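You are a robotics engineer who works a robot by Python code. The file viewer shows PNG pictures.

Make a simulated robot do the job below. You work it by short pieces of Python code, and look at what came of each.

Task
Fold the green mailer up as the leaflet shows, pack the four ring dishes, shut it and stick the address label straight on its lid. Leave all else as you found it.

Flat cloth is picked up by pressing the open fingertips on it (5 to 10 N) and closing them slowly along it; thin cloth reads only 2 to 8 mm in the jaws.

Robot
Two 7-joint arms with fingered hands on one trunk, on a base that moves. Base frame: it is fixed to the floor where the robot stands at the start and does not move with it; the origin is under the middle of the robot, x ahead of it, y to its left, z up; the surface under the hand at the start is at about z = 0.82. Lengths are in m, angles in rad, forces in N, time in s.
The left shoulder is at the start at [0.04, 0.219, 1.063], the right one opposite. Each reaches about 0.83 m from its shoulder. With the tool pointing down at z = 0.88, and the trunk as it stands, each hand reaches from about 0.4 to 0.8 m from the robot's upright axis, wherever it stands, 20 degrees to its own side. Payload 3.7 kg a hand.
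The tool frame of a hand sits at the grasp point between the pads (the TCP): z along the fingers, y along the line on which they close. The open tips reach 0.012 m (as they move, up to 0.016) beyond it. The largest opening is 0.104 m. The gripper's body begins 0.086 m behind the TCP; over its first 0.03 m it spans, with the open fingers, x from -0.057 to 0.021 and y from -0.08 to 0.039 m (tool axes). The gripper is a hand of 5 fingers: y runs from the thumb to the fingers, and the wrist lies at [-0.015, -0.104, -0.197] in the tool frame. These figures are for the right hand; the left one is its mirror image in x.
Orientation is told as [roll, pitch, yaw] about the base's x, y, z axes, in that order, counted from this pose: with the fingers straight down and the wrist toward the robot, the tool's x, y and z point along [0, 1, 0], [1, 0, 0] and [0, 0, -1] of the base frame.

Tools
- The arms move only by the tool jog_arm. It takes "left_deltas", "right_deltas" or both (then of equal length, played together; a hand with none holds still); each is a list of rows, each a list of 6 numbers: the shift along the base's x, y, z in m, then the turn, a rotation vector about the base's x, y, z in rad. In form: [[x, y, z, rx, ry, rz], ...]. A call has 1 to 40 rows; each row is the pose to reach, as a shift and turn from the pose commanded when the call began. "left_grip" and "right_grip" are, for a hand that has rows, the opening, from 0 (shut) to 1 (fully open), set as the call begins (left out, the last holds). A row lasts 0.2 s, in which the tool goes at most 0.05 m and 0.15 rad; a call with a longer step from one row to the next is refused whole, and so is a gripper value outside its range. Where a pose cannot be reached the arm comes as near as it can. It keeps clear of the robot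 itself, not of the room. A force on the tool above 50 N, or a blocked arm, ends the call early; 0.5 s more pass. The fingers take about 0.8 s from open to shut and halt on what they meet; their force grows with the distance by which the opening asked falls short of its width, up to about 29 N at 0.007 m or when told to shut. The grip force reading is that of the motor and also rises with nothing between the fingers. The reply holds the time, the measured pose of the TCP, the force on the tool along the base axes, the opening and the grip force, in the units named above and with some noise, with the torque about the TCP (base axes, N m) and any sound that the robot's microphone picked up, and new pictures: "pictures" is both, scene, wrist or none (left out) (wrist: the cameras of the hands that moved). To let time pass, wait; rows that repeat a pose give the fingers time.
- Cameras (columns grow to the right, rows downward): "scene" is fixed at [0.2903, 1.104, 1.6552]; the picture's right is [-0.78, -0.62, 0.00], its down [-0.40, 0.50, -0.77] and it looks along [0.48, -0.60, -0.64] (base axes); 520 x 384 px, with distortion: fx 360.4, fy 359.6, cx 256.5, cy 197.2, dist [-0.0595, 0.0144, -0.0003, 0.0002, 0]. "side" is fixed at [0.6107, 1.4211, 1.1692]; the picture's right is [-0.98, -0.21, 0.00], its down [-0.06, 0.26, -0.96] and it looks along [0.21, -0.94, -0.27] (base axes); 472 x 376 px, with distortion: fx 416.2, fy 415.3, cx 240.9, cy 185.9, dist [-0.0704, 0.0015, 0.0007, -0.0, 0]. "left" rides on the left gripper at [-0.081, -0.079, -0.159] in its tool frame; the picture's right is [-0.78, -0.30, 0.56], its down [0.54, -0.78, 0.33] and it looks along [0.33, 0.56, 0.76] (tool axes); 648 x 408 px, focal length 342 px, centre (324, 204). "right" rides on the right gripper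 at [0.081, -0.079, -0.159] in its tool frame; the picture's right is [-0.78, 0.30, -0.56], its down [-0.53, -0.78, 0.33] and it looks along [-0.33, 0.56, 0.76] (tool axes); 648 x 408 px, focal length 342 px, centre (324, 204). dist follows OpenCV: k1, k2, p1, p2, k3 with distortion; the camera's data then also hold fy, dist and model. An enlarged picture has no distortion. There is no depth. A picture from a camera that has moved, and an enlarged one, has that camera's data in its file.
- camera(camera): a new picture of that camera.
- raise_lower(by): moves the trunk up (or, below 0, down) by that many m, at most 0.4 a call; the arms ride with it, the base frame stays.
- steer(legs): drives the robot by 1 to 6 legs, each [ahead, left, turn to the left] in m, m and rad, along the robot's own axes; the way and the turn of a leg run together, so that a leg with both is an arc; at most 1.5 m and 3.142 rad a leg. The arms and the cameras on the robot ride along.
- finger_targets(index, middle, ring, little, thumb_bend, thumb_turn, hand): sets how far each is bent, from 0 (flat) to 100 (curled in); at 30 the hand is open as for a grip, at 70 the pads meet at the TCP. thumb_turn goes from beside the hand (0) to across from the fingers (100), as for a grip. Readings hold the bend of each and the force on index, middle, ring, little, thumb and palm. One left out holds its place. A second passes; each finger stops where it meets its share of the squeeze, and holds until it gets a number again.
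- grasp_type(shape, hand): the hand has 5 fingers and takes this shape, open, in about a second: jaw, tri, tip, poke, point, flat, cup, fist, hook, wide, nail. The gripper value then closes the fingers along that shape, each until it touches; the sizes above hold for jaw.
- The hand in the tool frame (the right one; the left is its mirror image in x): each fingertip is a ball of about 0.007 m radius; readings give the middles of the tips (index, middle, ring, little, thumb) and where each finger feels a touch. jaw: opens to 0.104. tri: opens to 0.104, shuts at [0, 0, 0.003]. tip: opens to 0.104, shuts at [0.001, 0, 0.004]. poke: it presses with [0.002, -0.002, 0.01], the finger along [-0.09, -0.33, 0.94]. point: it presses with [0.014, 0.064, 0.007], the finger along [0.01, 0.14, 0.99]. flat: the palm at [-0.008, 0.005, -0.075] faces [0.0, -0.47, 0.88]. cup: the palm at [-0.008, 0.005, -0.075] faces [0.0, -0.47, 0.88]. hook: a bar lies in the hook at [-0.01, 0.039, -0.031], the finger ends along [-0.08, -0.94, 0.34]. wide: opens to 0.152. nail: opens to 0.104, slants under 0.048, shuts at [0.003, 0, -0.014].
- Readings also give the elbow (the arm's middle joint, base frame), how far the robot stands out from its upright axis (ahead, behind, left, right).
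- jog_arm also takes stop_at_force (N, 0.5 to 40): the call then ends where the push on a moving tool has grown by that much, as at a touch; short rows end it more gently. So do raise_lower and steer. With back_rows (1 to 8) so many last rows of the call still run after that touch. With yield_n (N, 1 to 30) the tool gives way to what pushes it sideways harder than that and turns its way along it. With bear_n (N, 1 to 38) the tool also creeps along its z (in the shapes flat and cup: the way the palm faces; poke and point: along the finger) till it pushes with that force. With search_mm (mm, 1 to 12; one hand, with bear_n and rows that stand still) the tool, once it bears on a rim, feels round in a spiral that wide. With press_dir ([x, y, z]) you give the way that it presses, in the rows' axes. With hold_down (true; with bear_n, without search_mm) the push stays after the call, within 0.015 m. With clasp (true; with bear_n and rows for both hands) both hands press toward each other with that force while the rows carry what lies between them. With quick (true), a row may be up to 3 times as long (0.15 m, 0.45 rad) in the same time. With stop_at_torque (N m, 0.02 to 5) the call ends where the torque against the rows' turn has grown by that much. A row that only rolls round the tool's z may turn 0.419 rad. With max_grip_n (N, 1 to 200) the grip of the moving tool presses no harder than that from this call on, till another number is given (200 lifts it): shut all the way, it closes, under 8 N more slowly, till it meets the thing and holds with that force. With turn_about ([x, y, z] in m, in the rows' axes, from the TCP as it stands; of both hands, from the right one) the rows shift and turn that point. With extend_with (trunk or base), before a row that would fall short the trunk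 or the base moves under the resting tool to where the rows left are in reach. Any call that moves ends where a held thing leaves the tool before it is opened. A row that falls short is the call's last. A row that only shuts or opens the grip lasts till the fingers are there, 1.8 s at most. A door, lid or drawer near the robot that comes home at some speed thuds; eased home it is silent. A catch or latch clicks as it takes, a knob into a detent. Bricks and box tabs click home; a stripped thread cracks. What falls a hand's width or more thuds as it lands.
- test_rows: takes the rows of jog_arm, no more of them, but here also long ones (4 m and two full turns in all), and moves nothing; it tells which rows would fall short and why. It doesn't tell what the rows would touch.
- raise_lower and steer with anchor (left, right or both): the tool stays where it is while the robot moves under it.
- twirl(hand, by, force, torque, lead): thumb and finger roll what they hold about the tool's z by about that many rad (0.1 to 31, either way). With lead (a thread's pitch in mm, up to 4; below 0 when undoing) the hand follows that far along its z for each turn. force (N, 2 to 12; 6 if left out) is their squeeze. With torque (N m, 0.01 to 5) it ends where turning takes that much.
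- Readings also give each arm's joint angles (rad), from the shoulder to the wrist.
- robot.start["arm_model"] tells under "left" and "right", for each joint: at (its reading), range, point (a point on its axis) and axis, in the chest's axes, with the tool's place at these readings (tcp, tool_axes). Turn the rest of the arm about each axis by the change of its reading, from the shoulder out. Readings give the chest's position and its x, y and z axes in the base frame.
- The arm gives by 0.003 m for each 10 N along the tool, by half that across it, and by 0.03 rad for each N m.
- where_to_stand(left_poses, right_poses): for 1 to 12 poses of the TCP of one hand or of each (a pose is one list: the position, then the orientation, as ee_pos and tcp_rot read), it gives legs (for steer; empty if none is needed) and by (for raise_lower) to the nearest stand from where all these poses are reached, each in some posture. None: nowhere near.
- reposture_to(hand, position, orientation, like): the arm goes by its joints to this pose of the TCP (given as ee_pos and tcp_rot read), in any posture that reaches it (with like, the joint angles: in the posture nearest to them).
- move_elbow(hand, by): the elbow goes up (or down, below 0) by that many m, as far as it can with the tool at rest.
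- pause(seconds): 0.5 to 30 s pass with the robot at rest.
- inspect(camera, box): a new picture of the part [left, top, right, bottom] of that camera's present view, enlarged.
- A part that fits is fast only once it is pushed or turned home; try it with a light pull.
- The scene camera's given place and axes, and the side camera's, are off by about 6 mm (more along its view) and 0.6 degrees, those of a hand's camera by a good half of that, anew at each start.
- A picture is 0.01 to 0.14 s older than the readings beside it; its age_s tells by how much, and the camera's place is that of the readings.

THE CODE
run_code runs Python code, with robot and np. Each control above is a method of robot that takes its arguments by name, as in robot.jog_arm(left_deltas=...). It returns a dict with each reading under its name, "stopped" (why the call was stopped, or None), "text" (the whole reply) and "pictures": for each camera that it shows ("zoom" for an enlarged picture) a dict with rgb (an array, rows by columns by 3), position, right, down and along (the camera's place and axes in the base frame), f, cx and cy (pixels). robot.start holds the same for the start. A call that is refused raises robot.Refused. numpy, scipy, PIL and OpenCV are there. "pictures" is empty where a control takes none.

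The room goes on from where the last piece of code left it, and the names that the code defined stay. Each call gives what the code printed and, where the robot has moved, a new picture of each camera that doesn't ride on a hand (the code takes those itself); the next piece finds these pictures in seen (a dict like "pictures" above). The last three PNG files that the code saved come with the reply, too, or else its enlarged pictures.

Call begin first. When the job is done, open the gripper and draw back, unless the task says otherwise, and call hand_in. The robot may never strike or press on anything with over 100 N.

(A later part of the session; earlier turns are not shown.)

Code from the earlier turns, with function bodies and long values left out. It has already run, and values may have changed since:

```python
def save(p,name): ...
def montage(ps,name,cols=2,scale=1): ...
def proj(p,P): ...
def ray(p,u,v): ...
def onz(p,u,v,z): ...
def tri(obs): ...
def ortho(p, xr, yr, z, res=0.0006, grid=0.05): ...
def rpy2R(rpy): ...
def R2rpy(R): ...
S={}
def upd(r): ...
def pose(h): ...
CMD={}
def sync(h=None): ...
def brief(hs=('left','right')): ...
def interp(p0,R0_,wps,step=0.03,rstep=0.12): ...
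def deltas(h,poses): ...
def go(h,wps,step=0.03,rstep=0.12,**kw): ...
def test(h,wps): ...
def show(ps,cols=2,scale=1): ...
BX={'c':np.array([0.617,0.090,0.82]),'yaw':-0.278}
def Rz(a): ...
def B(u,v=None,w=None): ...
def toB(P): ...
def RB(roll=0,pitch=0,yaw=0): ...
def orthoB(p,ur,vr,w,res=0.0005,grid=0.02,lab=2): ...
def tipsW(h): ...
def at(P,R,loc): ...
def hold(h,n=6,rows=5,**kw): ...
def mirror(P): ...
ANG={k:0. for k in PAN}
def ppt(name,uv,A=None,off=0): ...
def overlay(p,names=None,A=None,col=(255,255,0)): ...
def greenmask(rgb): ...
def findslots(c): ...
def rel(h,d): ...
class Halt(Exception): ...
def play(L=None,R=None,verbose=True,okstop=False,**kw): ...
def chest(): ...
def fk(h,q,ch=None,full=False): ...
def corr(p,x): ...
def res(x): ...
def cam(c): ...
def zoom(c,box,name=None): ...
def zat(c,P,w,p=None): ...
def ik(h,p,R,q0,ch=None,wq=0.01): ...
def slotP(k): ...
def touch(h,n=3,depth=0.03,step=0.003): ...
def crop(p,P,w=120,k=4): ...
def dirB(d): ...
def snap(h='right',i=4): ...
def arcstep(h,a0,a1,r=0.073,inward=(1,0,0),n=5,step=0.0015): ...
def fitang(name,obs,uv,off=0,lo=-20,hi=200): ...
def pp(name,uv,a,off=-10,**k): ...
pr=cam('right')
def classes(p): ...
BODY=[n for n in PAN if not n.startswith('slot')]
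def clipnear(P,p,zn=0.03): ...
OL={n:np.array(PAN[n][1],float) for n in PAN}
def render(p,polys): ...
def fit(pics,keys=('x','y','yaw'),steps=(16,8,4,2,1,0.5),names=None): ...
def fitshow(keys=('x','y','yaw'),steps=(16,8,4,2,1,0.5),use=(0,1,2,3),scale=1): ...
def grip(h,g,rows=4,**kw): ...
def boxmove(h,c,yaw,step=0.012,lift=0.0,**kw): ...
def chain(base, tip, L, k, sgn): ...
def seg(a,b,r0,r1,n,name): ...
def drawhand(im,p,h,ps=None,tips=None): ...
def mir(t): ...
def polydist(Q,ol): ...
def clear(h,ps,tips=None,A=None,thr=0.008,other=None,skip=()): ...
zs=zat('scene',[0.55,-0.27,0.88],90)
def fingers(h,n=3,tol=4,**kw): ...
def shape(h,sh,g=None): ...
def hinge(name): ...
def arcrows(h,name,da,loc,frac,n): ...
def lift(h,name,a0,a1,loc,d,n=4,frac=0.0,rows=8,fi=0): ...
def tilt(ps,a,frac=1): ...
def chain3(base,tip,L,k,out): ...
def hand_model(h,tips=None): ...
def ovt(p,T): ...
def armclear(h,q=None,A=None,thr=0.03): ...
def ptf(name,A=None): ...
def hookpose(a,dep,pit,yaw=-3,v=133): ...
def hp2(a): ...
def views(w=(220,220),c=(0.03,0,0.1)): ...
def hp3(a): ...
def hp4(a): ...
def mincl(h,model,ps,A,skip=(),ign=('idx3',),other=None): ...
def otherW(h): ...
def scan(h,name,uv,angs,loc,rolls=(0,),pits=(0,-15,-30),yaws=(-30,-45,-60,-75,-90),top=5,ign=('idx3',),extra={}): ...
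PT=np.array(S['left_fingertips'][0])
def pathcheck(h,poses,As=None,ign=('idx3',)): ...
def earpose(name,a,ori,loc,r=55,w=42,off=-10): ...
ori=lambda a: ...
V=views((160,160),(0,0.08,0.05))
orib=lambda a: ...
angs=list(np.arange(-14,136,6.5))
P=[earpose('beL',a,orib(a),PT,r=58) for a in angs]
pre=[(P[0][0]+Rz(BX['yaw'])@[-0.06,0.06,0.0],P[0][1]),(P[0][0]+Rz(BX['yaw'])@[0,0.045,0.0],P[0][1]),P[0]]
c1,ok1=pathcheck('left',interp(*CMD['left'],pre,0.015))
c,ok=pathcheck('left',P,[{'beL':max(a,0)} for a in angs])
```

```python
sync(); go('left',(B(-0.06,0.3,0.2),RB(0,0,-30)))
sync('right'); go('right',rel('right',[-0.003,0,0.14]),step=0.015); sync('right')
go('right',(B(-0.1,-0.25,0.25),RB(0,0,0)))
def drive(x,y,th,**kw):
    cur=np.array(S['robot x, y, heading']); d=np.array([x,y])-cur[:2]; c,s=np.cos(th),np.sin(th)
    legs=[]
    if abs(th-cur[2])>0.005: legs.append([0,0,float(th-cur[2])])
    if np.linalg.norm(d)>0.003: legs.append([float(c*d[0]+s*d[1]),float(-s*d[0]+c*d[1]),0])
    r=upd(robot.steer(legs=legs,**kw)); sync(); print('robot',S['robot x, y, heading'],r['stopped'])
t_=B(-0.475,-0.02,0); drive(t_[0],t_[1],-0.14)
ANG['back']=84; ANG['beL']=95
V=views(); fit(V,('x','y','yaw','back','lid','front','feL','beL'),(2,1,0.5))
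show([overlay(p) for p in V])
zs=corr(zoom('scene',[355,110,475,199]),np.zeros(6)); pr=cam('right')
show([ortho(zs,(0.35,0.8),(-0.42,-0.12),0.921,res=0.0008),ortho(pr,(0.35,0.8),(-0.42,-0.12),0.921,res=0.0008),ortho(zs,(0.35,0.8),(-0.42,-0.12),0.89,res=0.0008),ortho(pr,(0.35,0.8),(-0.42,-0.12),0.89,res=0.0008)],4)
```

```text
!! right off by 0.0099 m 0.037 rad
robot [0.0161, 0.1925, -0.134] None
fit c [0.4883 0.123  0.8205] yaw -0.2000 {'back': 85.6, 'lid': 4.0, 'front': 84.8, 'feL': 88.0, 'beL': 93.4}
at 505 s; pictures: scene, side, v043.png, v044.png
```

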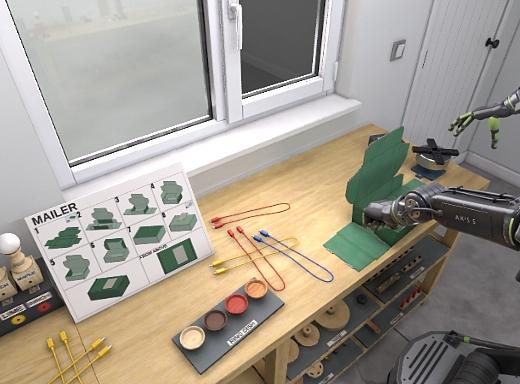

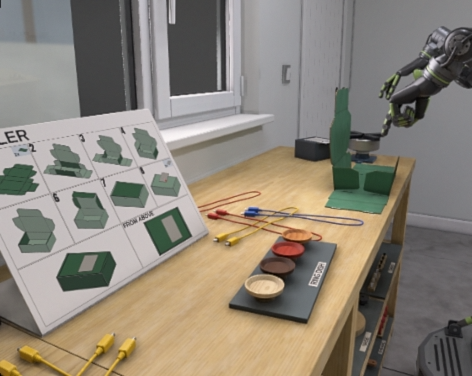

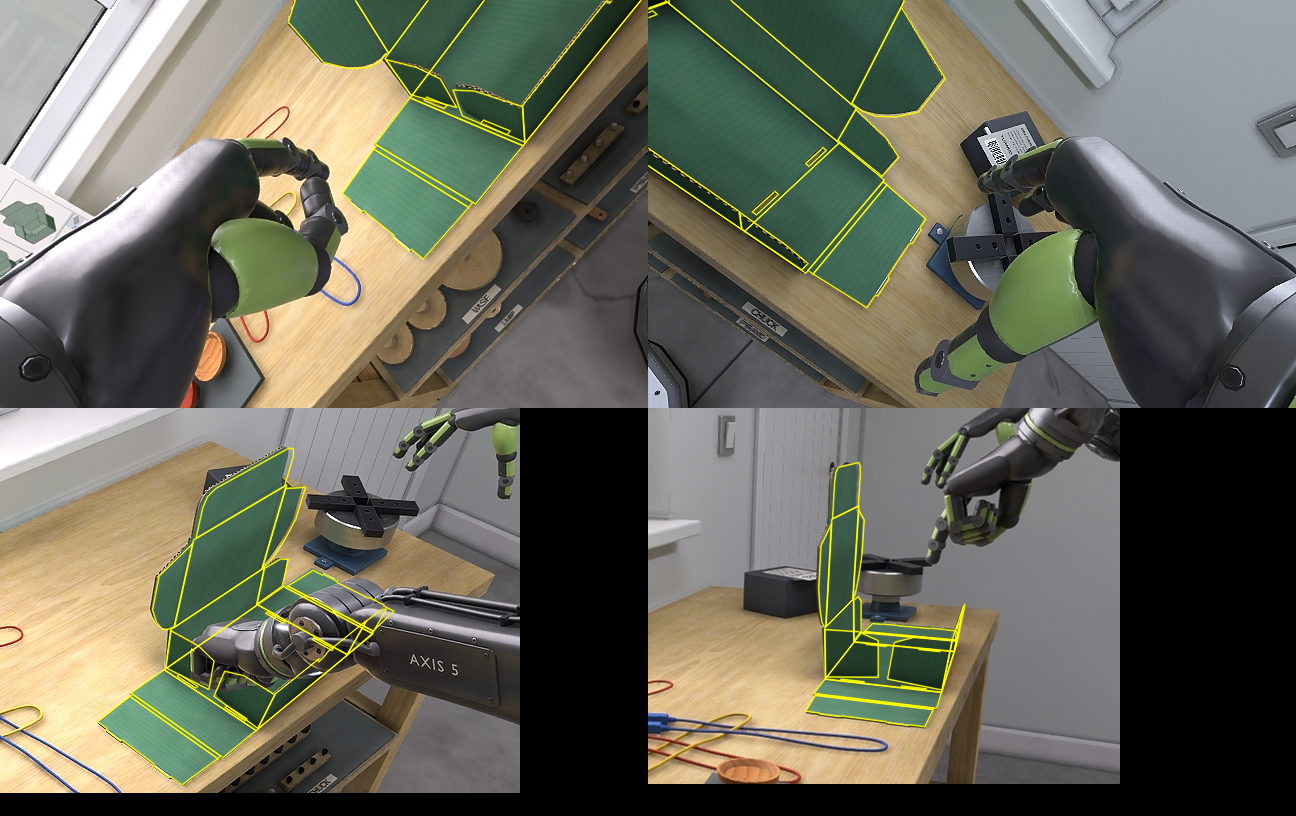

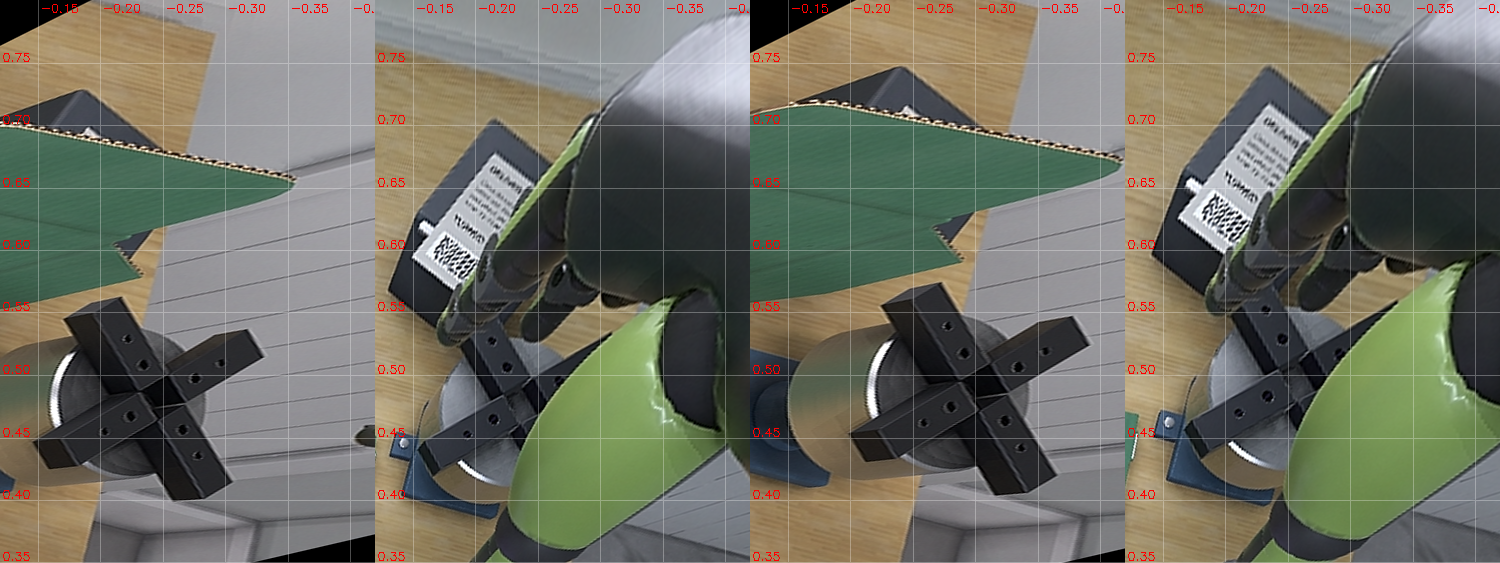

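```python
OBST={'chuck':(np.array([0.48,-0.227]),0.088,0.936),'disp':(np.array([0.665,-0.245]),0.09,0.897)}
shape('right','point'); PTR=np.array(S['right_fingertips'][0]); print(S['right_fingertips'])
shape('left','jaw'); fingers('left',middle=16,n=3); tpL=np.array(S['left_fingertips']); M2L=(tpL[0]+tpL[2])/2
RLh=RB(-3,-2,-5); psL=at(B(-0.038,0.01,0.0105),RLh,M2L); print(clear('left',psL,skip=('base',)),test('left',[psL]).split('\n')[0])
def otherW(h,ps=None):
    h2='left' if h=='right' else 'right'; C,r,_=hand_model(h2); p,R=ps or OTH.get(h2) or pose(h2); return p+C@R.T,r
OTH={'left':psL}
print('feR'); scan('right','feR',(-77.5-42,-114.5-55),(-10,30,60,90,130),PTR,rolls=(-15,0,15),pits=(0,-15,-30),yaws=(15,30,45,60,75,90))
print('beR early'); scan('right','beR',(77.5+40,-114.5-58),(-12,30,60),PTR,rolls=(-15,0,15),pits=(10,0,-10,-20),yaws=(45,60,75,90))
print('beR late'); scan('right','beR',(77.5+40,-114.5-58),(60,90,110,130),PTR,rolls=(-15,0,15),pits=(0,-15,-30),yaws=(30,45,60,75,90));
```

```text
[[0.0134, 0.0637, -0.0003], [-0.0097, -0.0077, -0.0578], [-0.0249, -0.0094, -0.0625], [-0.0372, -0.0102, -0.0659], [0.0178, 0.0313, -0.0267]]
left [30.0, 16.0, 30.0, 31.0, 26.0, 97.0] [[-0.0055, 0.0592, 0.0037], [0.0113, 0.0832, -0.0019], [0.0272, 0.0602, -0.0001], [0.0427, 0.0575, -0.0191], [-0.001, -0.0601, 0.001]]
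{'idx3-table': 2, 'mid3-table': 8, 'ring3-table': 5} left hand would fall short: row 1 (row 1: joint 1, 2 at its end (1 is at the shoulder); short by 0.088 m and 0.087 rad; another posture of the arm reaches the last pose; with extend_with the robot looks for a place from which the rows are in reach)
feR
    (np.float64(1.3), (-15, -30, 75), 'idx2-feR', 130)
    (np.float64(0.6), (-15, -15, 90), 'idx2-feR', 130)
    (np.float64(0.4), (0, -30, 60), 'idx2-feR', -10)
    (np.float64(-1.0), (-15, -15, 75), 'idx2-feR', 130)
    (np.float64(-1.2), (0, -15, 60), 'idx2-feR', -10)
beR early
    (np.float64(-3.7), (0, 10, 75), 'idx2-beR', 60)
    (np.float64(-6.3), (15, 10, 90), 'th1-chuck', 30)
    (np.float64(-6.5), (0, 10, 90), 'th1-chuck', 30)
    (np.float64(-6.6), (-15, 0, 45), 'idx2-beR', -12)
    (np.float64(-6.7), (-15, 10, 45), 'idx2-beR', 60)
beR late
    (np.float64(-1.4), (0, 0, 60), 'idx2-beR', 60)
    (np.float64(-1.4), (0, 0, 45), 'idx2-beR', 60)
    (np.float64(-1.4), (0, 0, 30), 'idx2-beR', 60)
    (np.float64(-3.2), (-15, -15, 60), 'idx2-beR', 60)
    (np.float64(-3.5), (-15, -30, 45), 'idx2-beR', 60)
at 510 s; pictures: scene, side
```

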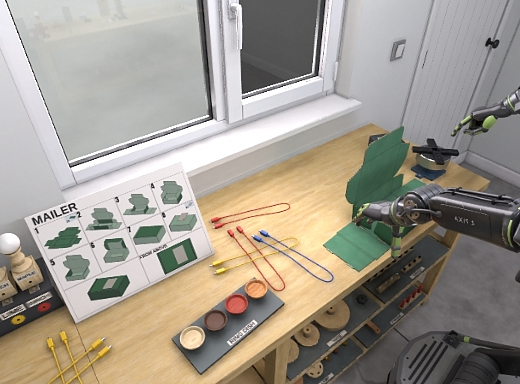

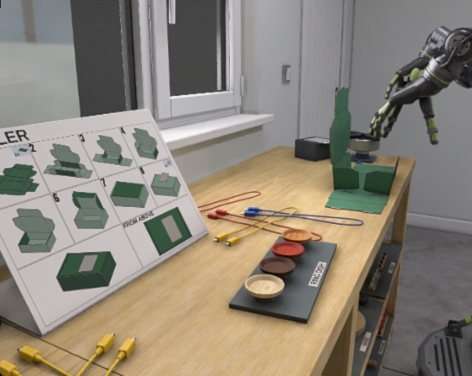

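```python
QN=np.array([1.7,0.8,-1.1,1.9,1.3,-1.7,0.8])
def repost(h,ps,like=QN):
    q,e,er=ik(h,*ps,np.array(like)); print('  ik',q,round(e,4),round(er,4))
    r=upd(robot.reposture_to(hand=h,position=list(map(float,ps[0])),orientation=list(map(float,R2rpy(ps[1]))),like=list(map(float,q)))); sync(h); print('  ',S[h+'_joint angles'],S[h+'_elbow'],r['stopped'])
print(S['left_joint angles'])
go('left',rel('left',[0,0.05,0.08]))
repost('left',(B(-0.08,0.33,0.28),RB(0,0,-15)))
print(test('left',[(psL[0]+[0,0,0.15],psL[1]),psL]).split('\n')[0])
ig=('idx3','idx2')
print('beR early'); scan('right','beR',(77.5+46,-114.5-60),(-12,15,35,60),PTR,rolls=(-20,-10,0,10),pits=(10,0,-10,-20,-35),yaws=(15,30,45,60,75),ign=ig)
print('beR late'); scan('right','beR',(77.5+46,-114.5-60),(60,90,110,130),PTR,rolls=(-15,0,15),pits=(0,-15,-30),yaws=(30,45,60,75),ign=ig);
```

```text
[0.072, 2.349, -0.168, 2.225, 2.293, -0.447, -0.129]
  ik [ 1.6229  1.3361 -0.9995  1.9693  1.6224 -1.5267  0.3302] 0.0 0.0
   [1.253, 1.283, -0.592, 1.997, 1.548, -1.613, 0.328] [0.2269, 0.6908, 1.1226] None
every row is in reach
beR early
    (np.float64(1.9), (-10, 0, 15), 'idx1-wingR', -12)
    (np.float64(0.2), (-20, 10, 60), 'ring2-chuck', 15)
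    (np.float64(-0.6), (-20, -10, 30), 'lit2-chuck', -12)
    (np.float64(-0.9), (-20, 0, 30), 'cam-OTHER', 60)
    (np.float64(-2.2), (-20, 10, 75), 'th1-chuck', 15)
beR late
    (np.float64(10.9), (0, 0, 30), 'cam-OTHER', 130)
    (np.float64(8.7), (-15, 0, 60), 'lit2-chuck', 60)
    (np.float64(7.1), (-15, 0, 75), 'lit2-chuck', 60)
    (np.float64(6.7), (-15, -15, 45), 'cam-OTHER', 130)
    (np.float64(5.4), (0, 0, 45), 'lit2-chuck', 60)
at 514 s; pictures: scene, side
```

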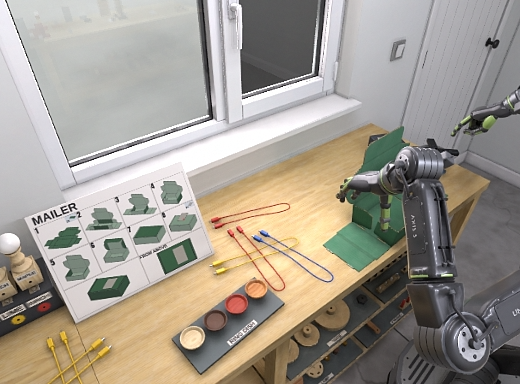

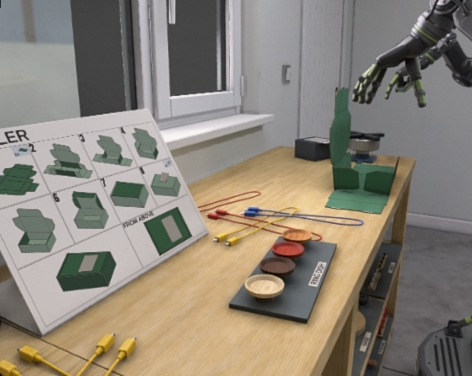

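```python
t_=B(-0.50,0.01,0); drive(t_[0],t_[1],-0.14)
shape('left','jaw',0.45)
go('left',[(B(-0.083,0.2,0.2),RB()),(B(-0.083,0.035,0.14),RB())])
go('left',(B(-0.083,0.035,0.035),RB()),step=0.015)
grip('left',0,5,max_grip_n=12); brief(['left'])
t_=B(-0.043,0.03,0); boxmove('left',t_[:2],BX['yaw']-0.02,step=0.005); brief(['left'])
grip('left',0.3,3,max_grip_n=200); grip('left',1,4)
fingers('left',middle=16,n=3); tpL=np.array(S['left_fingertips']); M2L=(tpL[0]+tpL[2])/2
V=views(); fit(V,('x','y','yaw','back','lid','front'),(4,2,1,0.5))
show([overlay(p) for p in V])
def edge_u(v): 
    n=np.array([0.972,-0.233]); return (0.351-B(0,v,0)[:2]@n)/(Rz(BX['yaw'])[:2,0]@n)
print([edge_u(v) for v in(-0.2,0,0.2)])
```

```text
robot [0.0034, 0.2308, -0.136] None
left pos [0.4126 0.1719 0.8555] rpy [ 0.005  0.002 -0.201] F [0.1, -0.8, 0.0] w 0.0002 ff [6.0, 2.6, 2.0, 0.2, 11.1, 0.0]
left pos [0.3787 0.2123 0.8553] rpy [ 0.005 -0.001 -0.218] F [0.6, -1.0, 0.7] w 0.0002 ff [6.9, 2.5, 1.7, 0.0, 10.8, 0.0]
left [33.0, 17.0, 30.0, 31.0, 34.0, 97.0] [[-0.0063, 0.0542, 0.0039], [0.0111, 0.0806, -0.002], [0.0277, 0.0598, 0.0008], [0.0429, 0.0555, -0.0186], [0.0001, -0.0588, 0.0018]]
fit c [0.4499 0.17   0.8205] yaw -0.1200 {'back': 88.8, 'lid': -1.2, 'front': 75.2}
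[np.float64(-0.07022930122843232), np.float64(-0.04707212397999604), np.float64(-0.023914946731559705)]
at 539 s; pictures: scene, side, v045.png
```

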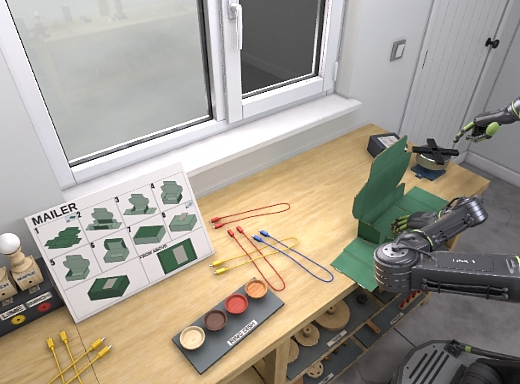

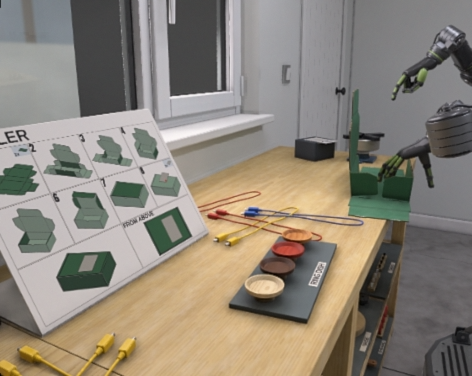

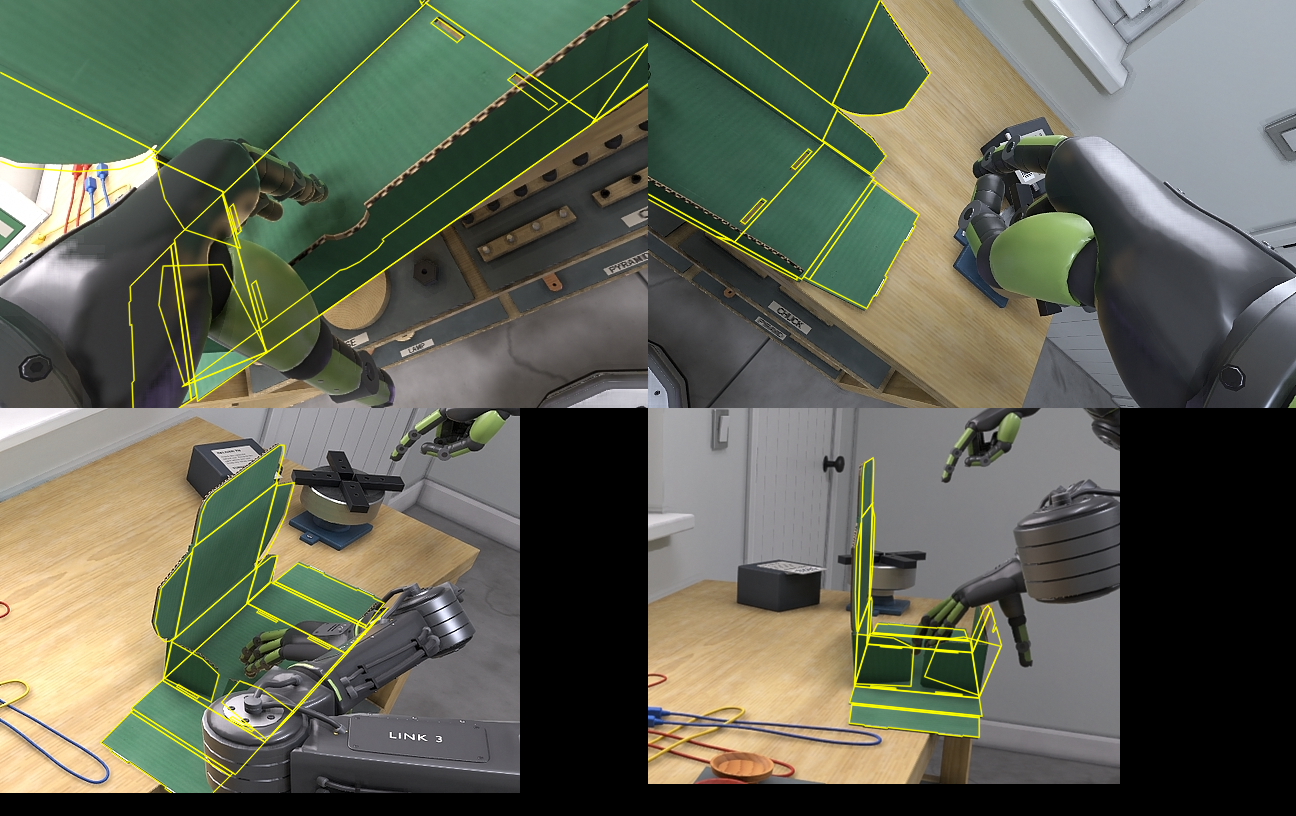

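```python
ANG.update(front=87,back=86,lid=2)
RLh=RB(-3,2,-12); psL=at(B(-0.012,0.03,0.0105),RLh,M2L); print(clear('left',psL,skip=('base',)))
go('left',at(B(-0.012,0.03,0.025),RLh,M2L),step=0.008); touch('left',4); hold('left',12); OTH={}
V=views(); fit(V,('x','y','yaw'),(2,1,0.5))
print('feR'); scan('right','feR',(-77.5-42,-114.5-55),(-10,30,60,90,130),PTR,rolls=(-15,0),pits=(-15,-30),yaws=(45,60,75,90),ign=ig,top=3)
print('beR early'); scan('right','beR',(77.5+42,-114.5-60),(-12,15,35,60),PTR,rolls=(-20,-10,0,10),pits=(10,0,-10,-20),yaws=(15,30,45,60,75),ign=ig)
print('beR late'); scan('right','beR',(77.5+42,-114.5-60),(60,90,110,130),PTR,rolls=(-15,0,15),pits=(0,-15,-30),yaws=(30,45,60,75),ign=ig);
```

```text
{'idx3-table': 3, 'mid3-table': 7, 'ring3-table': 4}
left pos [0.385  0.2051 0.8322] rpy [-0.051  0.013 -0.331] F [-1.4, 0.8, 10.3] w 0.1001 ff [8.1, 0.0, 2.4, 0.0, 0.1, 0.1]
fit c [0.4487 0.1681 0.8205] yaw -0.1200 {}
feR
    (np.float64(15.8), (0, -15, 75), 'idx1-feR', 130)
    (np.float64(11.7), (-15, -15, 90), 'idx1-feR', 130)
    (np.float64(10.2), (0, -30, 60), 'th3-feR', 130)
beR early
    (np.float64(16.1), (10, -10, 15), 'idx1-beR', -12)
    (np.float64(15.3), (0, 0, 60), 'th3-beR', -12)
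    (np.float64(15.0), (10, 10, 45), 'th3-beR', 15)
    (np.float64(15.0), (0, 0, 30), 'palm-wingR', -12)
    (np.float64(15.0), (-10, 0, 75), 'idx1-beR', -12)
beR late
    (np.float64(21.4), (0, -15, 45), 'idx1-beR', 60)
    (np.float64(19.7), (0, 0, 45), 'idx1-beR', 60)
    (np.float64(19.7), (-15, -15, 60), 'idx1-beR', 60)
    (np.float64(19.3), (-15, -30, 60), 'th1-feR', 110)
    (np.float64(19.1), (15, 0, 30), 'idx1-beR', 130)
at 543 s; pictures: scene, side, 637_zoom.png, 638_zoom.png
```

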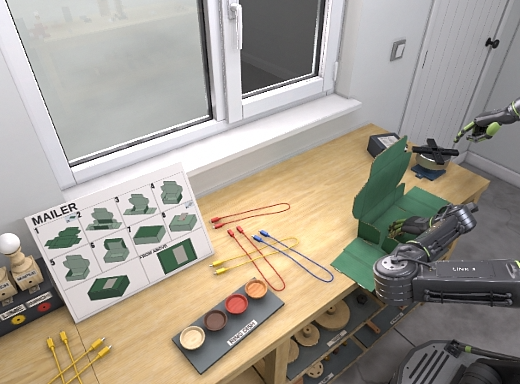

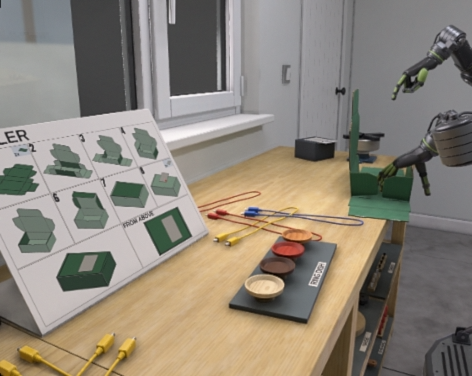

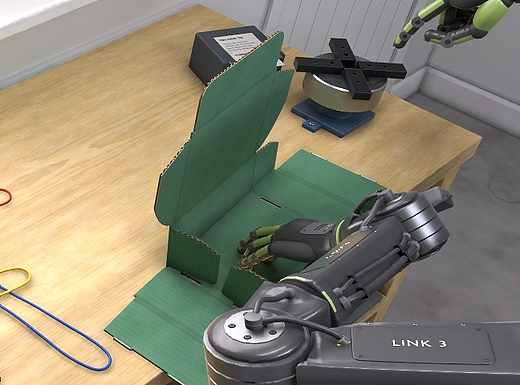

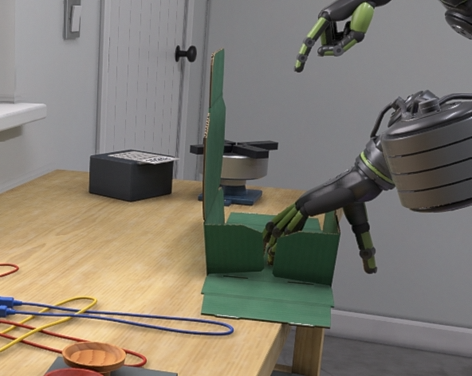

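```python
def offs(ps,d): return (ps[0]+Rz(BX['yaw'])@np.array(d,float),ps[1])
angs=list(np.arange(-12,136,6.125)); P=[earpose('feR',a,(0,-20,70),PTR) for a in angs]
pre=[offs(P[0],[0,-0.04,0.15]),offs(P[0],[0,-0.03,0.03]),P[0]]
c1,ok1=pathcheck('right',interp(*CMD['right'],pre,0.015),ign=ig); c,ok=pathcheck('right',P,[{'feR':max(a,0)} for a in angs],ign=ig)
assert ok and ok1 and min(c,c1)>0
go('right',pre,step=0.02); print(S['right_elbow'],armclear('right'))
play(R=P+[P[-1]]*3); brief(); ANG['feR']=130; i1=overlay(cam('right'),['feR','front','base'])
play(R=P[::-1][:12]); ANG['feR']=88
go('right',rel('right',[0,-0.04,0.03]),step=0.015); print(S['right_elbow'],armclear('right'))
i2=overlay(cam('right'),['feR','front','base'])
show([i1,i2])
angs=list(np.arange(-14,132,6.05)); P=[earpose('beR',a,(0,np.interp(a,[0,90],[-2,-12]),np.interp(a,[0,90],[58,50])),PTR,r=59) for a in angs]
pre=[offs(P[0],[-0.04,-0.04,0.02]),offs(P[0],[0,-0.03,0.015]),P[0]]
c1,ok1=pathcheck('right',interp(*CMD['right'],pre,0.01),ign=ig); c,ok=pathcheck('right',P,[{'beR':max(a,0)} for a in angs],ign=ig)
```

```text
check right 10.7 ('idx3-feR', 21) every row is in reach
  check right 13.2 ('th3-feR', 24) every row is in reach
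[0.0073, -0.3083, 1.1125] {}
left pos [0.3851 0.2053 0.8301] rpy [-0.053  0.007 -0.334] F [-1.2, 1.1, 13.0] w 0.1017 ff [9.4, 0.1, 2.8, 0.1, 0.0, 0.1]
right pos [0.391  0.0259 0.8438] rpy [ 0.007 -0.347  1.097] F [0.9, -1.3, 0.2] w 0.0001 ff [1.0, 0.0, 0.1, 0.1, 0.0, 0.1]
[0.0498, -0.3061, 1.1151] {}
  check right -16.3 ('lit2-chuck', 8) every row is in reach
  check right -6.8 ('th3-feR', 24) every row is in reach
at 559 s; pictures: scene, side, v046.png
```

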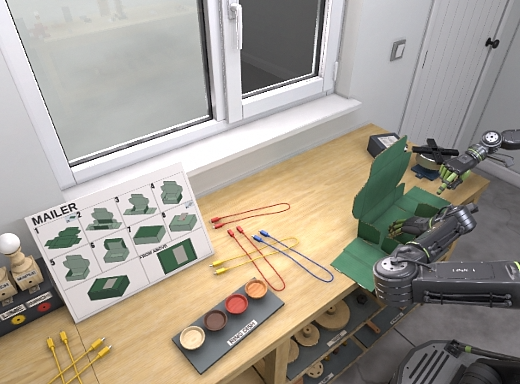

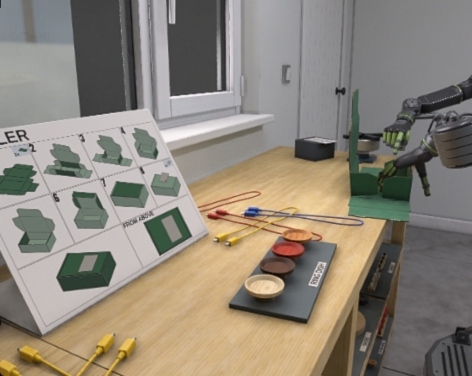

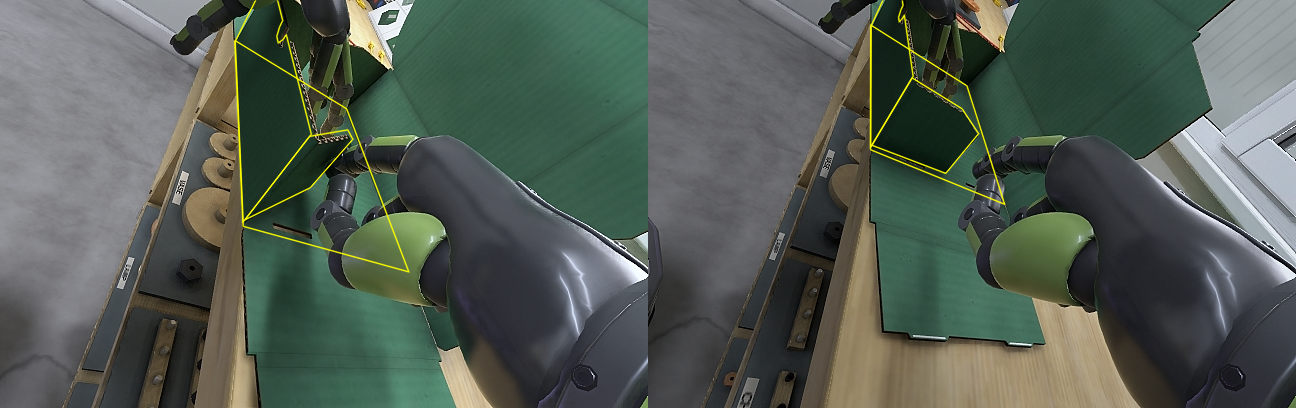

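```python
print('late'); scan('right','beR',(77.5+44,-114.5-59),(70,100,131),PTR,rolls=(-15,0,15),pits=(10,0,-15,-30),yaws=(45,60,75,90),ign=ig,top=5)
M=hand_model('right');O=otherW('right'); out=[]
for o in [(10,-10,15),(0,0,30),(10,0,30),(10,10,45),(0,0,45),(0,5,60),(-10,0,30),(0,-10,20)]:
    p0=earpose('beR',-13,o,PTR,r=59,w=44)
    for dv,dw in ((-0.022,0.0),(-0.022,0.02),(-0.028,0.03),(-0.012,0.035)):
        way=[offs(p0,[-0.05,dv,dw+0.01]),offs(p0,[0,dv,dw]),p0]
        c=min(mincl('right',M,p,{},ign=(),other=O) for p in interp(*way[0],way[1:],0.008)); out.append((round(c[0]*1000,1),c[1],o,dv,dw))
out.sort(reverse=True); print(*out[:6],sep='\n')
```

```text
late
    (np.float64(14.7), (-15, 10, 75), 'lit1-wingR', 131)
    (np.float64(11.0), (-15, 0, 75), 'th3-feR', 131)
    (np.float64(8.6), (-15, -15, 75), 'th3-feR', 131)
    (np.float64(8.2), (15, 10, 45), 'palm-wingR', 131)
    (np.float64(7.7), (-15, 10, 60), 'th2-feR', 131)
(np.float64(10.3), 'lit2-chuck', (0, 5, 60), -0.028, 0.03)
(np.float64(10.1), 'idx3-beR', (10, 10, 45), -0.012, 0.035)
(np.float64(9.7), 'idx1-wingR', (0, 5, 60), -0.012, 0.035)
(np.float64(7.1), 'th3-beR', (0, 0, 45), -0.012, 0.035)
(np.float64(6.8), 'th3-beR', (10, 0, 30), -0.012, 0.035)
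(np.float64(6.4), 'th3-beR', (0, 0, 30), -0.012, 0.035)
at 559 s; pictures: none, as the robot has not moved
```

```python
angs=list(np.arange(-13,132,6.0)); P=[earpose('beR',a,(np.interp(a,[20,100],[0,-15]),np.interp(a,[20,100],[5,0]),np.interp(a,[20,100],[60,75])),PTR,r=59,w=44) for a in angs]
pre=[offs(P[0],[-0.12,-0.02,0.05]),offs(P[0],[-0.05,-0.026,0.04]),offs(P[0],[0,-0.026,0.03]),P[0]]
c1,ok1=pathcheck('right',interp(*CMD['right'],pre,0.01),ign=ig); c,ok=pathcheck('right',P,[{'beR':max(a,0)} for a in angs],ign=ig)
assert ok and ok1 and min(c,c1)>0
go('right',pre,step=0.012); print(S['right_elbow'],armclear('right')); brief(['right'])
play(R=P+[P[-1]]*3); brief(); ANG['beR']=127; i1=overlay(cam('right'),['feR','beR','back','base'])
play(R=P[::-1][:11]); ANG['beR']=88
go('right',rel('right',[-0.06,-0.03,0.06]),step=0.015); print(S['right_elbow'],armclear('right'))
V=views(); fit(V,('x','y','yaw','back','lid'),(2,1,0.5))
show([i1,overlay(V[1]),overlay(V[2]),overlay(V[3])])
```

```text
check right 10.4 ('idx3-beR', 20) every row is in reach
  check right 10.9 ('th3-beR', 0) every row is in reach
[0.1931, -0.2511, 1.1238] {}
right pos [ 0.5032 -0.0753  0.8692] rpy [0.001 0.091 0.929] F [0.5, 0.5, -0.3] w 0.0001 ff [0.1, 0.0, 0.1, 0.1, 0.0, 0.1]
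left pos [0.385  0.2047 0.8311] rpy [-0.052  0.006 -0.331] F [-1.8, 1.3, 11.5] w 0.1024 ff [8.2, 0.1, 3.5, 0.0, 0.0, 0.0]
right pos [0.4554 0.0132 0.875 ] rpy [-0.256  0.001  1.181] F [-0.6, -0.9, 0.4] w 0.0958 ff [1.0, 0.0, 0.0, 0.0, 0.1, 0.0]
[0.0715, -0.3013, 1.1388] {}
fit c [0.4498 0.169  0.8205] yaw -0.1200 {'back': 87.6, 'lid': 3.6}
at 574 s; pictures: scene, side, v047.png
```

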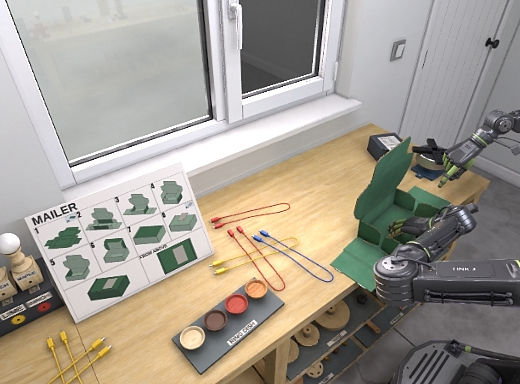

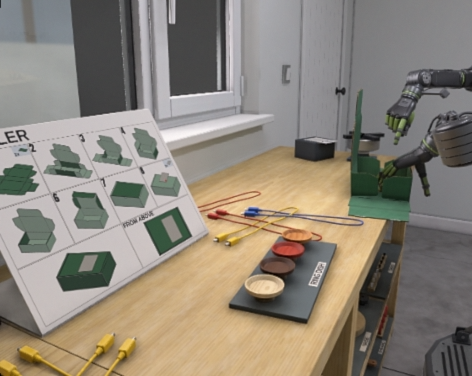

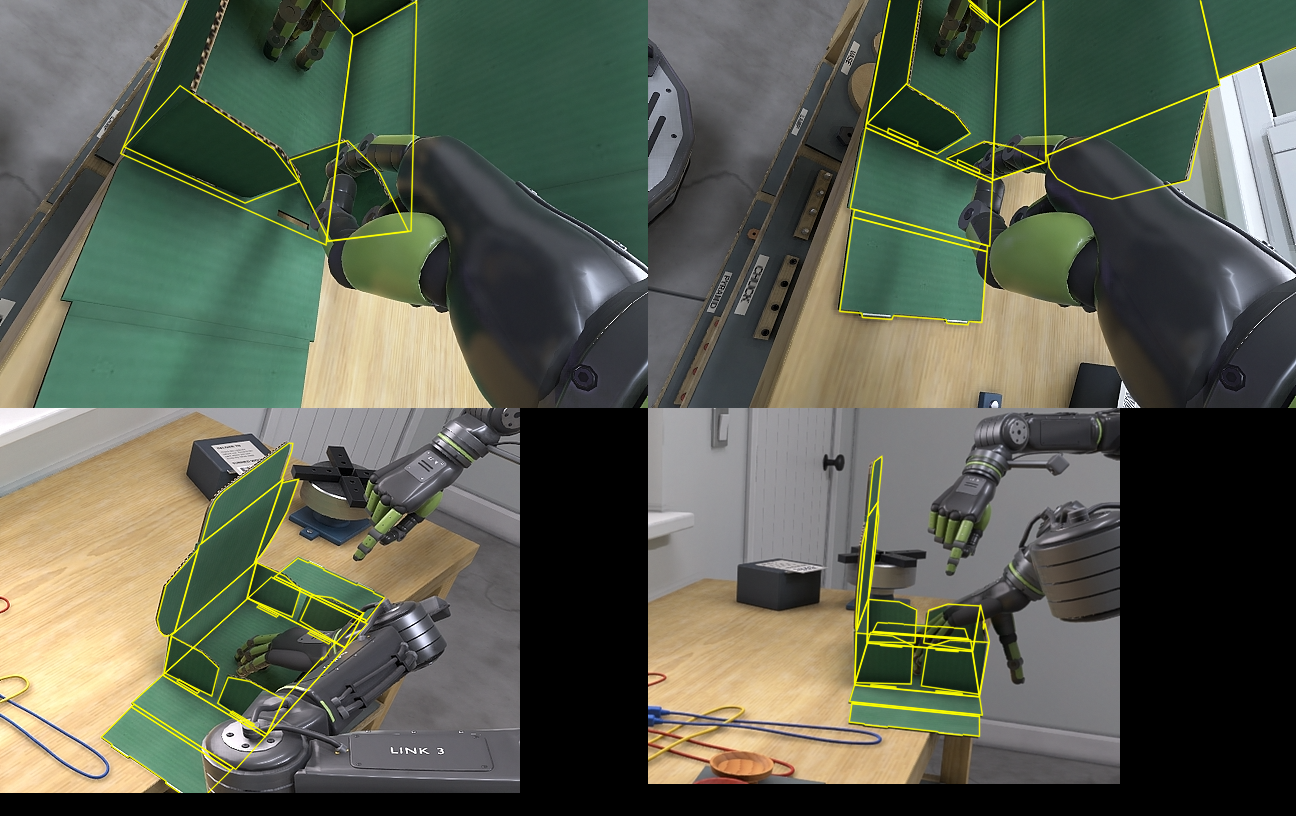

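```python
go('right',rel('right',[-0.08,-0.03,0.06]),step=0.02)
shape('right','jaw'); THJ=np.array(S['right_fingertips'][4]); print(THJ)
pr=cam('right'); print([edge_u(v) for v in(-0.25,-0.185,-0.12)])
show([orthoB(zat('right',B(-0.07,-0.19,0),330,pr),(-0.13,0.0),(-0.3,-0.1),0.001,res=0.0003,grid=0.01)])
for pit in (-50,-60,-70):
  for ya in (0,20):
    Rr=RB(0,pit,ya); ps=[at(B(-0.10,-0.183,-0.012),Rr,THJ)]+[at(pp('sideR',(-55,-117.5-62),a),Rr,THJ) for a in(20,50,85)]
    print(pit,ya,[mincl('right',hand_model('right'),p,{'sideR':a},ign=('th3',),other=otherW('right')) for p,a in zip(ps,(0,20,50,85))],test('right',[offs(ps[0],[-0.03,0,0.1])]+ps).split('\n')[0][:150])
```

```text
[ 0.     -0.0587  0.0006]
[np.float64(-0.07613438142678373), np.float64(-0.06860829882104186), np.float64(-0.06108221621530009)]
-50 0 [(np.float64(0.02299233235345326), 'th3-spR'), (np.float64(-0.003754932648231413), 'th2-sideR'), (np.float64(-0.00587295100982895), 'th2-sideR'), (np.float64(-0.019384144900209618), 'cam-OTHER')] right hand would fall short: row 1, 2, 3, 4, 5 (row 1: joint 4 at its end (1 is at the shoulder); short by 0.069 m and 0.995 rad; another posture of t
-50 20 [(np.float64(0.02299233235345326), 'th3-spR'), (np.float64(-0.006271301410250037), 'th2-sideR'), (np.float64(-0.006628800600206751), 'th2-sideR'), (np.float64(-0.005994007837842368), 'ring3-inR')] right hand would fall short: row 1, 2 (row 1: joint 4 at its end (1 is at the shoulder); short by 0.062 m and 0.681 rad; another posture of the arm re
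-60 0 [(np.float64(0.02299233235345326), 'th3-spR'), (np.float64(-0.005141257318797979), 'th2-sideR'), (np.float64(-0.005297584906778271), 'th2-sideR'), (np.float64(-0.00505587194102319), 'th2-sideR')] right hand would fall short: row 1, 2, 3, 4, 5 (row 1: joint 4 at its end (1 is at the shoulder); short by 0.068 m and 1.082 rad; another posture of t
-60 20 [(np.float64(0.02299233235345326), 'th3-spR'), (np.float64(-0.005309197681563854), 'th2-sideR'), (np.float64(-0.0036473976371118946), 'th2-sideR'), (np.float64(0.0021122881905576967), 'th2-sideR')] right hand would fall short: row 1, 2 (row 1: joint 4 at its end (1 is at the shoulder); short by 0.061 m and 0.768 rad; another posture of the arm re
-70 0 [(np.float64(0.02299233235345326), 'th3-spR'), (np.float64(-0.003927629451421279), 'th2-sideR'), (np.float64(-0.003937914744045664), 'th2-sideR'), (np.float64(-0.0036323696354855304), 'th2-sideR')] right hand would fall short: row 1, 2, 3, 4, 5 (row 1: joint 4 at its end (1 is at the shoulder); short by 0.067 m and 1.187 rad; another posture of t
-70 20 [(np.float64(0.02299233235345326), 'th3-spR'), (np.float64(-0.002886066049340617), 'th2-sideR'), (np.float64(-0.0001994318558019119), 'th2-sideR'), (np.float64(0.0034257746040381645), 'th2-sideR')] right hand would fall short: row 1, 2 (row 1: joint 4 at its end (1 is at the shoulder); short by 0.057 m and 0.838 rad; another posture of the arm re
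at 583 s; pictures: scene, side, v048.png
```

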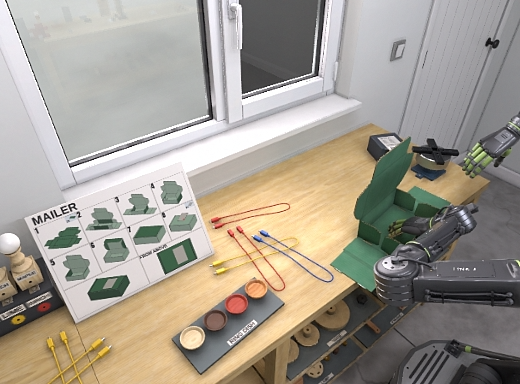

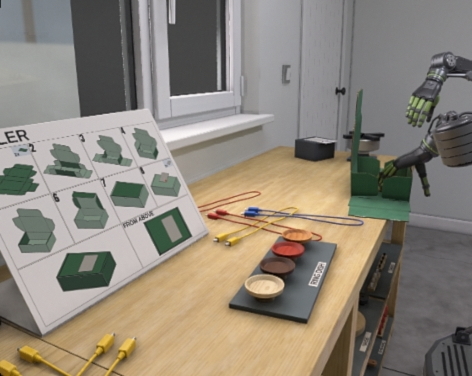

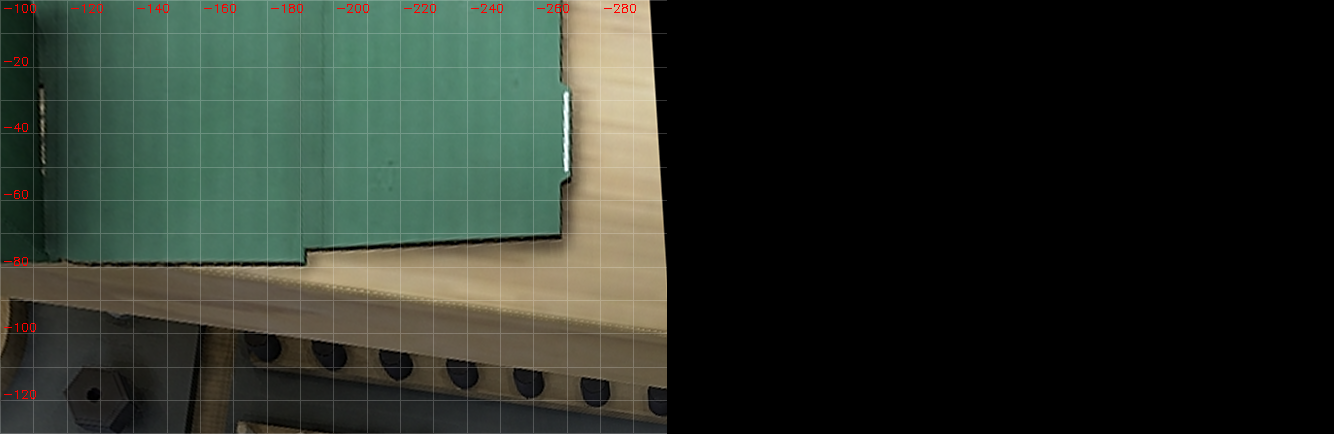

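```python
TN=np.array([0.969,-0.245]); TD=0.3335
def edge_u(v): return (TD-B(0,v,0)[:2]@TN)/(Rz(BX['yaw'])[:2,0]@TN)
def tabled(W,r): return np.hypot(np.maximum(TD-W[:,:2]@TN,0),np.maximum(W[:,2]-0.8205,0))-r
def mincl(h,model,ps,A,skip=(),ign=('idx3',),other=None):
    C,r,nm=model; W=ps[0]+C@ps[1].T; Q=toB(W); AA=dict(ANG); AA.update(A); best=(1,'')
    ig=np.array([n in ign for n in nm])
    def add(d,n):
        nonlocal best
        i=d.argmin()
        if d[i]<best[0]: best=(round(float(d[i]),4),nm[i]+'-'+n)
    for n in BODY:
        if n in skip: continue
        R,t=ptf(n,AA); q=(Q-t)@R
        if (abs(q[:,2])-r).min()>0.03: continue
        d=np.hypot(polydist(q[:,:2],OL[n]/1000),np.maximum(abs(q[:,2]+0.0015)-0.0015,0))-r
        if n in A: d=np.where(ig,1,d)
        add(d,n)
    if 'table' not in skip: add(tabled(W,r),'table')
    for n,(c,rad,top) in OBST.items(): add(np.hypot(np.maximum(np.linalg.norm(W[:,:2]-c,axis=1)-rad,0),np.maximum(W[:,2]-top,0))-r-0.01,n)
    if other is not None: add((np.linalg.norm(W[:,None]-other[0],axis=-1)-other[1]).min(1)-r-0.02,'OTHER')
    return best
grip('right',1,1,max_grip_n=200); shape('right','nail',0.4); TH=np.array(S['right_fingertips'][4]); fingers('right',index=95,n=4)
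for ya in (70,80,90):
    Rr=RB(0,0,ya); ps=[at(B(-0.012,-0.288,w),Rr,TH) for w in (0.12,0.06,0.008)]
    print(ya,[mincl('right',hand_model('right'),p,{},skip=('table',),other=otherW('right')) for p in ps],test('right',ps).split('\n')[0][:120])
```

```text
right [95.0, 93.0, 95.0, 96.0, 41.0, 100.0] [[0.0048, -0.0118, -0.0485], [-0.0094, -0.0028, -0.0468], [-0.0253, -0.0066, -0.0541], [-0.0368, -0.0081, -0.0622], [0.0008, -0.0289, -0.0152]]
70 [(0.025, 'th2-chuck'), (0.013, 'lit3-chuck'), (-0.0278, 'palm-chuck')] every row is in reach
80 [(0.0207, 'th2-chuck'), (0.0178, 'th2-chuck'), (-0.0268, 'palm-chuck')] every row is in reach
90 [(0.0167, 'th2-chuck'), (0.0134, 'th2-chuck'), (-0.024, 'palm-chuck')] every row is in reach
at 592 s; pictures: scene, side
```

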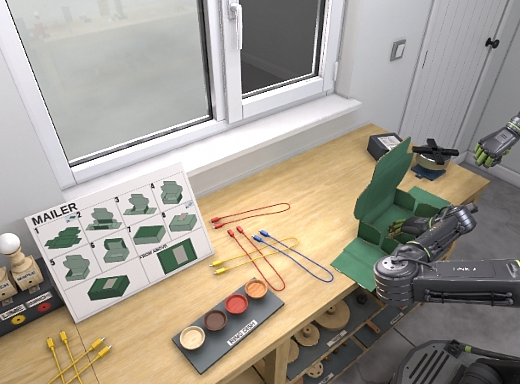

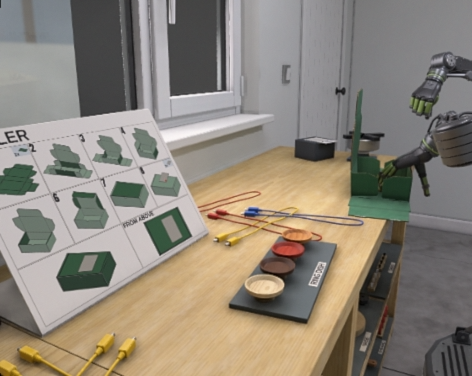

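```python
for ya in (70,80,90):
    Rr=RB(0,0,ya); ps=[at(B(-0.062,-0.283,w),Rr,TH) for w in (0.12,0.06,0.03,0.008)]
    print(ya,[mincl('right',hand_model('right'),p,{},skip=('table',),other=otherW('right')) for p in ps],test('right',ps).split('\n')[0][:120])
```

```text
70 [(0.0536, 'lit2-chuck'), (0.0367, 'palm-chuck'), (0.0189, 'palm-chuck'), (0.0078, 'th3-inR')] every row is in reach
80 [(0.0604, 'lit2-chuck'), (0.0375, 'palm-chuck'), (0.018, 'palm-chuck'), (0.0078, 'th3-inR')] every row is in reach
90 [(0.0594, 'th2-chuck'), (0.038, 'palm-chuck'), (0.0186, 'palm-chuck'), (0.0078, 'th3-inR')] every row is in reach
at 592 s; pictures: scene, side
```

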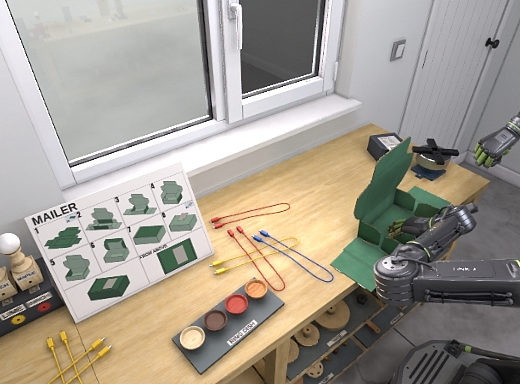

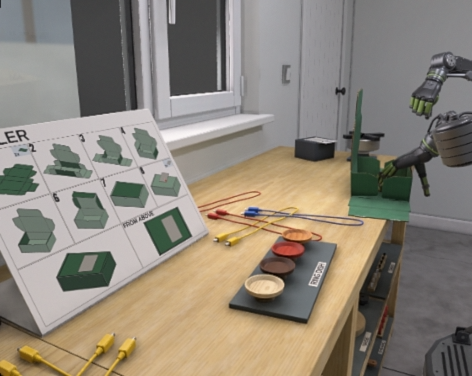

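```python
hold('left',16)
Rr=RB(0,0,83)
go('right',[at(B(-0.063,-0.283,0.12),Rr,TH),at(B(-0.063,-0.283,0.02),Rr,TH)],step=0.015); print(armclear('right'))
touch('right',2); play(R=[CMD['right']]*4,bear_n=3); print(S['right_contact_force'],toB(tipsW('right')[4]),S['right_touch'])
d=np.array([0.12,0.993,0])
for dd in (0.006,0.003,0.002,0.002,0.002,0.002):
    go('right',rel('right',d*dd),step=0.0012,bear_n=3); print(S['right_contact_force'],toB(tipsW('right')[4]),S['right_touch'][4])
    if np.dot(S['right_contact_force'],dirB(d))<-4: break
show([zat('right',tipsW('right')[4],200),zat('scene',tipsW('right')[4],87)])
```

```text
left pos [0.3861 0.2048 0.828 ] rpy [-0.051 -0.004 -0.33 ] F [-2.1, 1.8, 16.2] w 0.1042 ff [10.9, 0.0, 5.0, 0.0, 0.0, 0.0]
{}
[-0.2, 0.4, 3.6] [-0.0621 -0.2868  0.0076] [None, None, None, None, [-0.0021, -0.0233, -0.006]]
[-1.0, -1.1, 4.3] [-0.0616 -0.2815  0.0081] [-0.0019, -0.0226, -0.0077]
[0.1, -0.7, 2.5] [-0.06   -0.2769  0.0067] [-0.0026, -0.023, -0.0068]
[-0.8, -1.9, 4.5] [-0.061  -0.2772  0.0069] [-0.0021, -0.023, -0.0069]
[-0.6, -1.3, 3.1] [-0.0607 -0.2751  0.0082] [-0.0014, -0.0234, -0.0081]
[-0.7, -3.0, 3.6] [-0.0597 -0.2728  0.008 ] [-0.0007, -0.0241, -0.0075]
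[-0.5, -4.6, 5.3] [-0.0602 -0.2728  0.0093] [0.0006, -0.0249, -0.0076]
at 605 s; pictures: scene, side, v049.png
```

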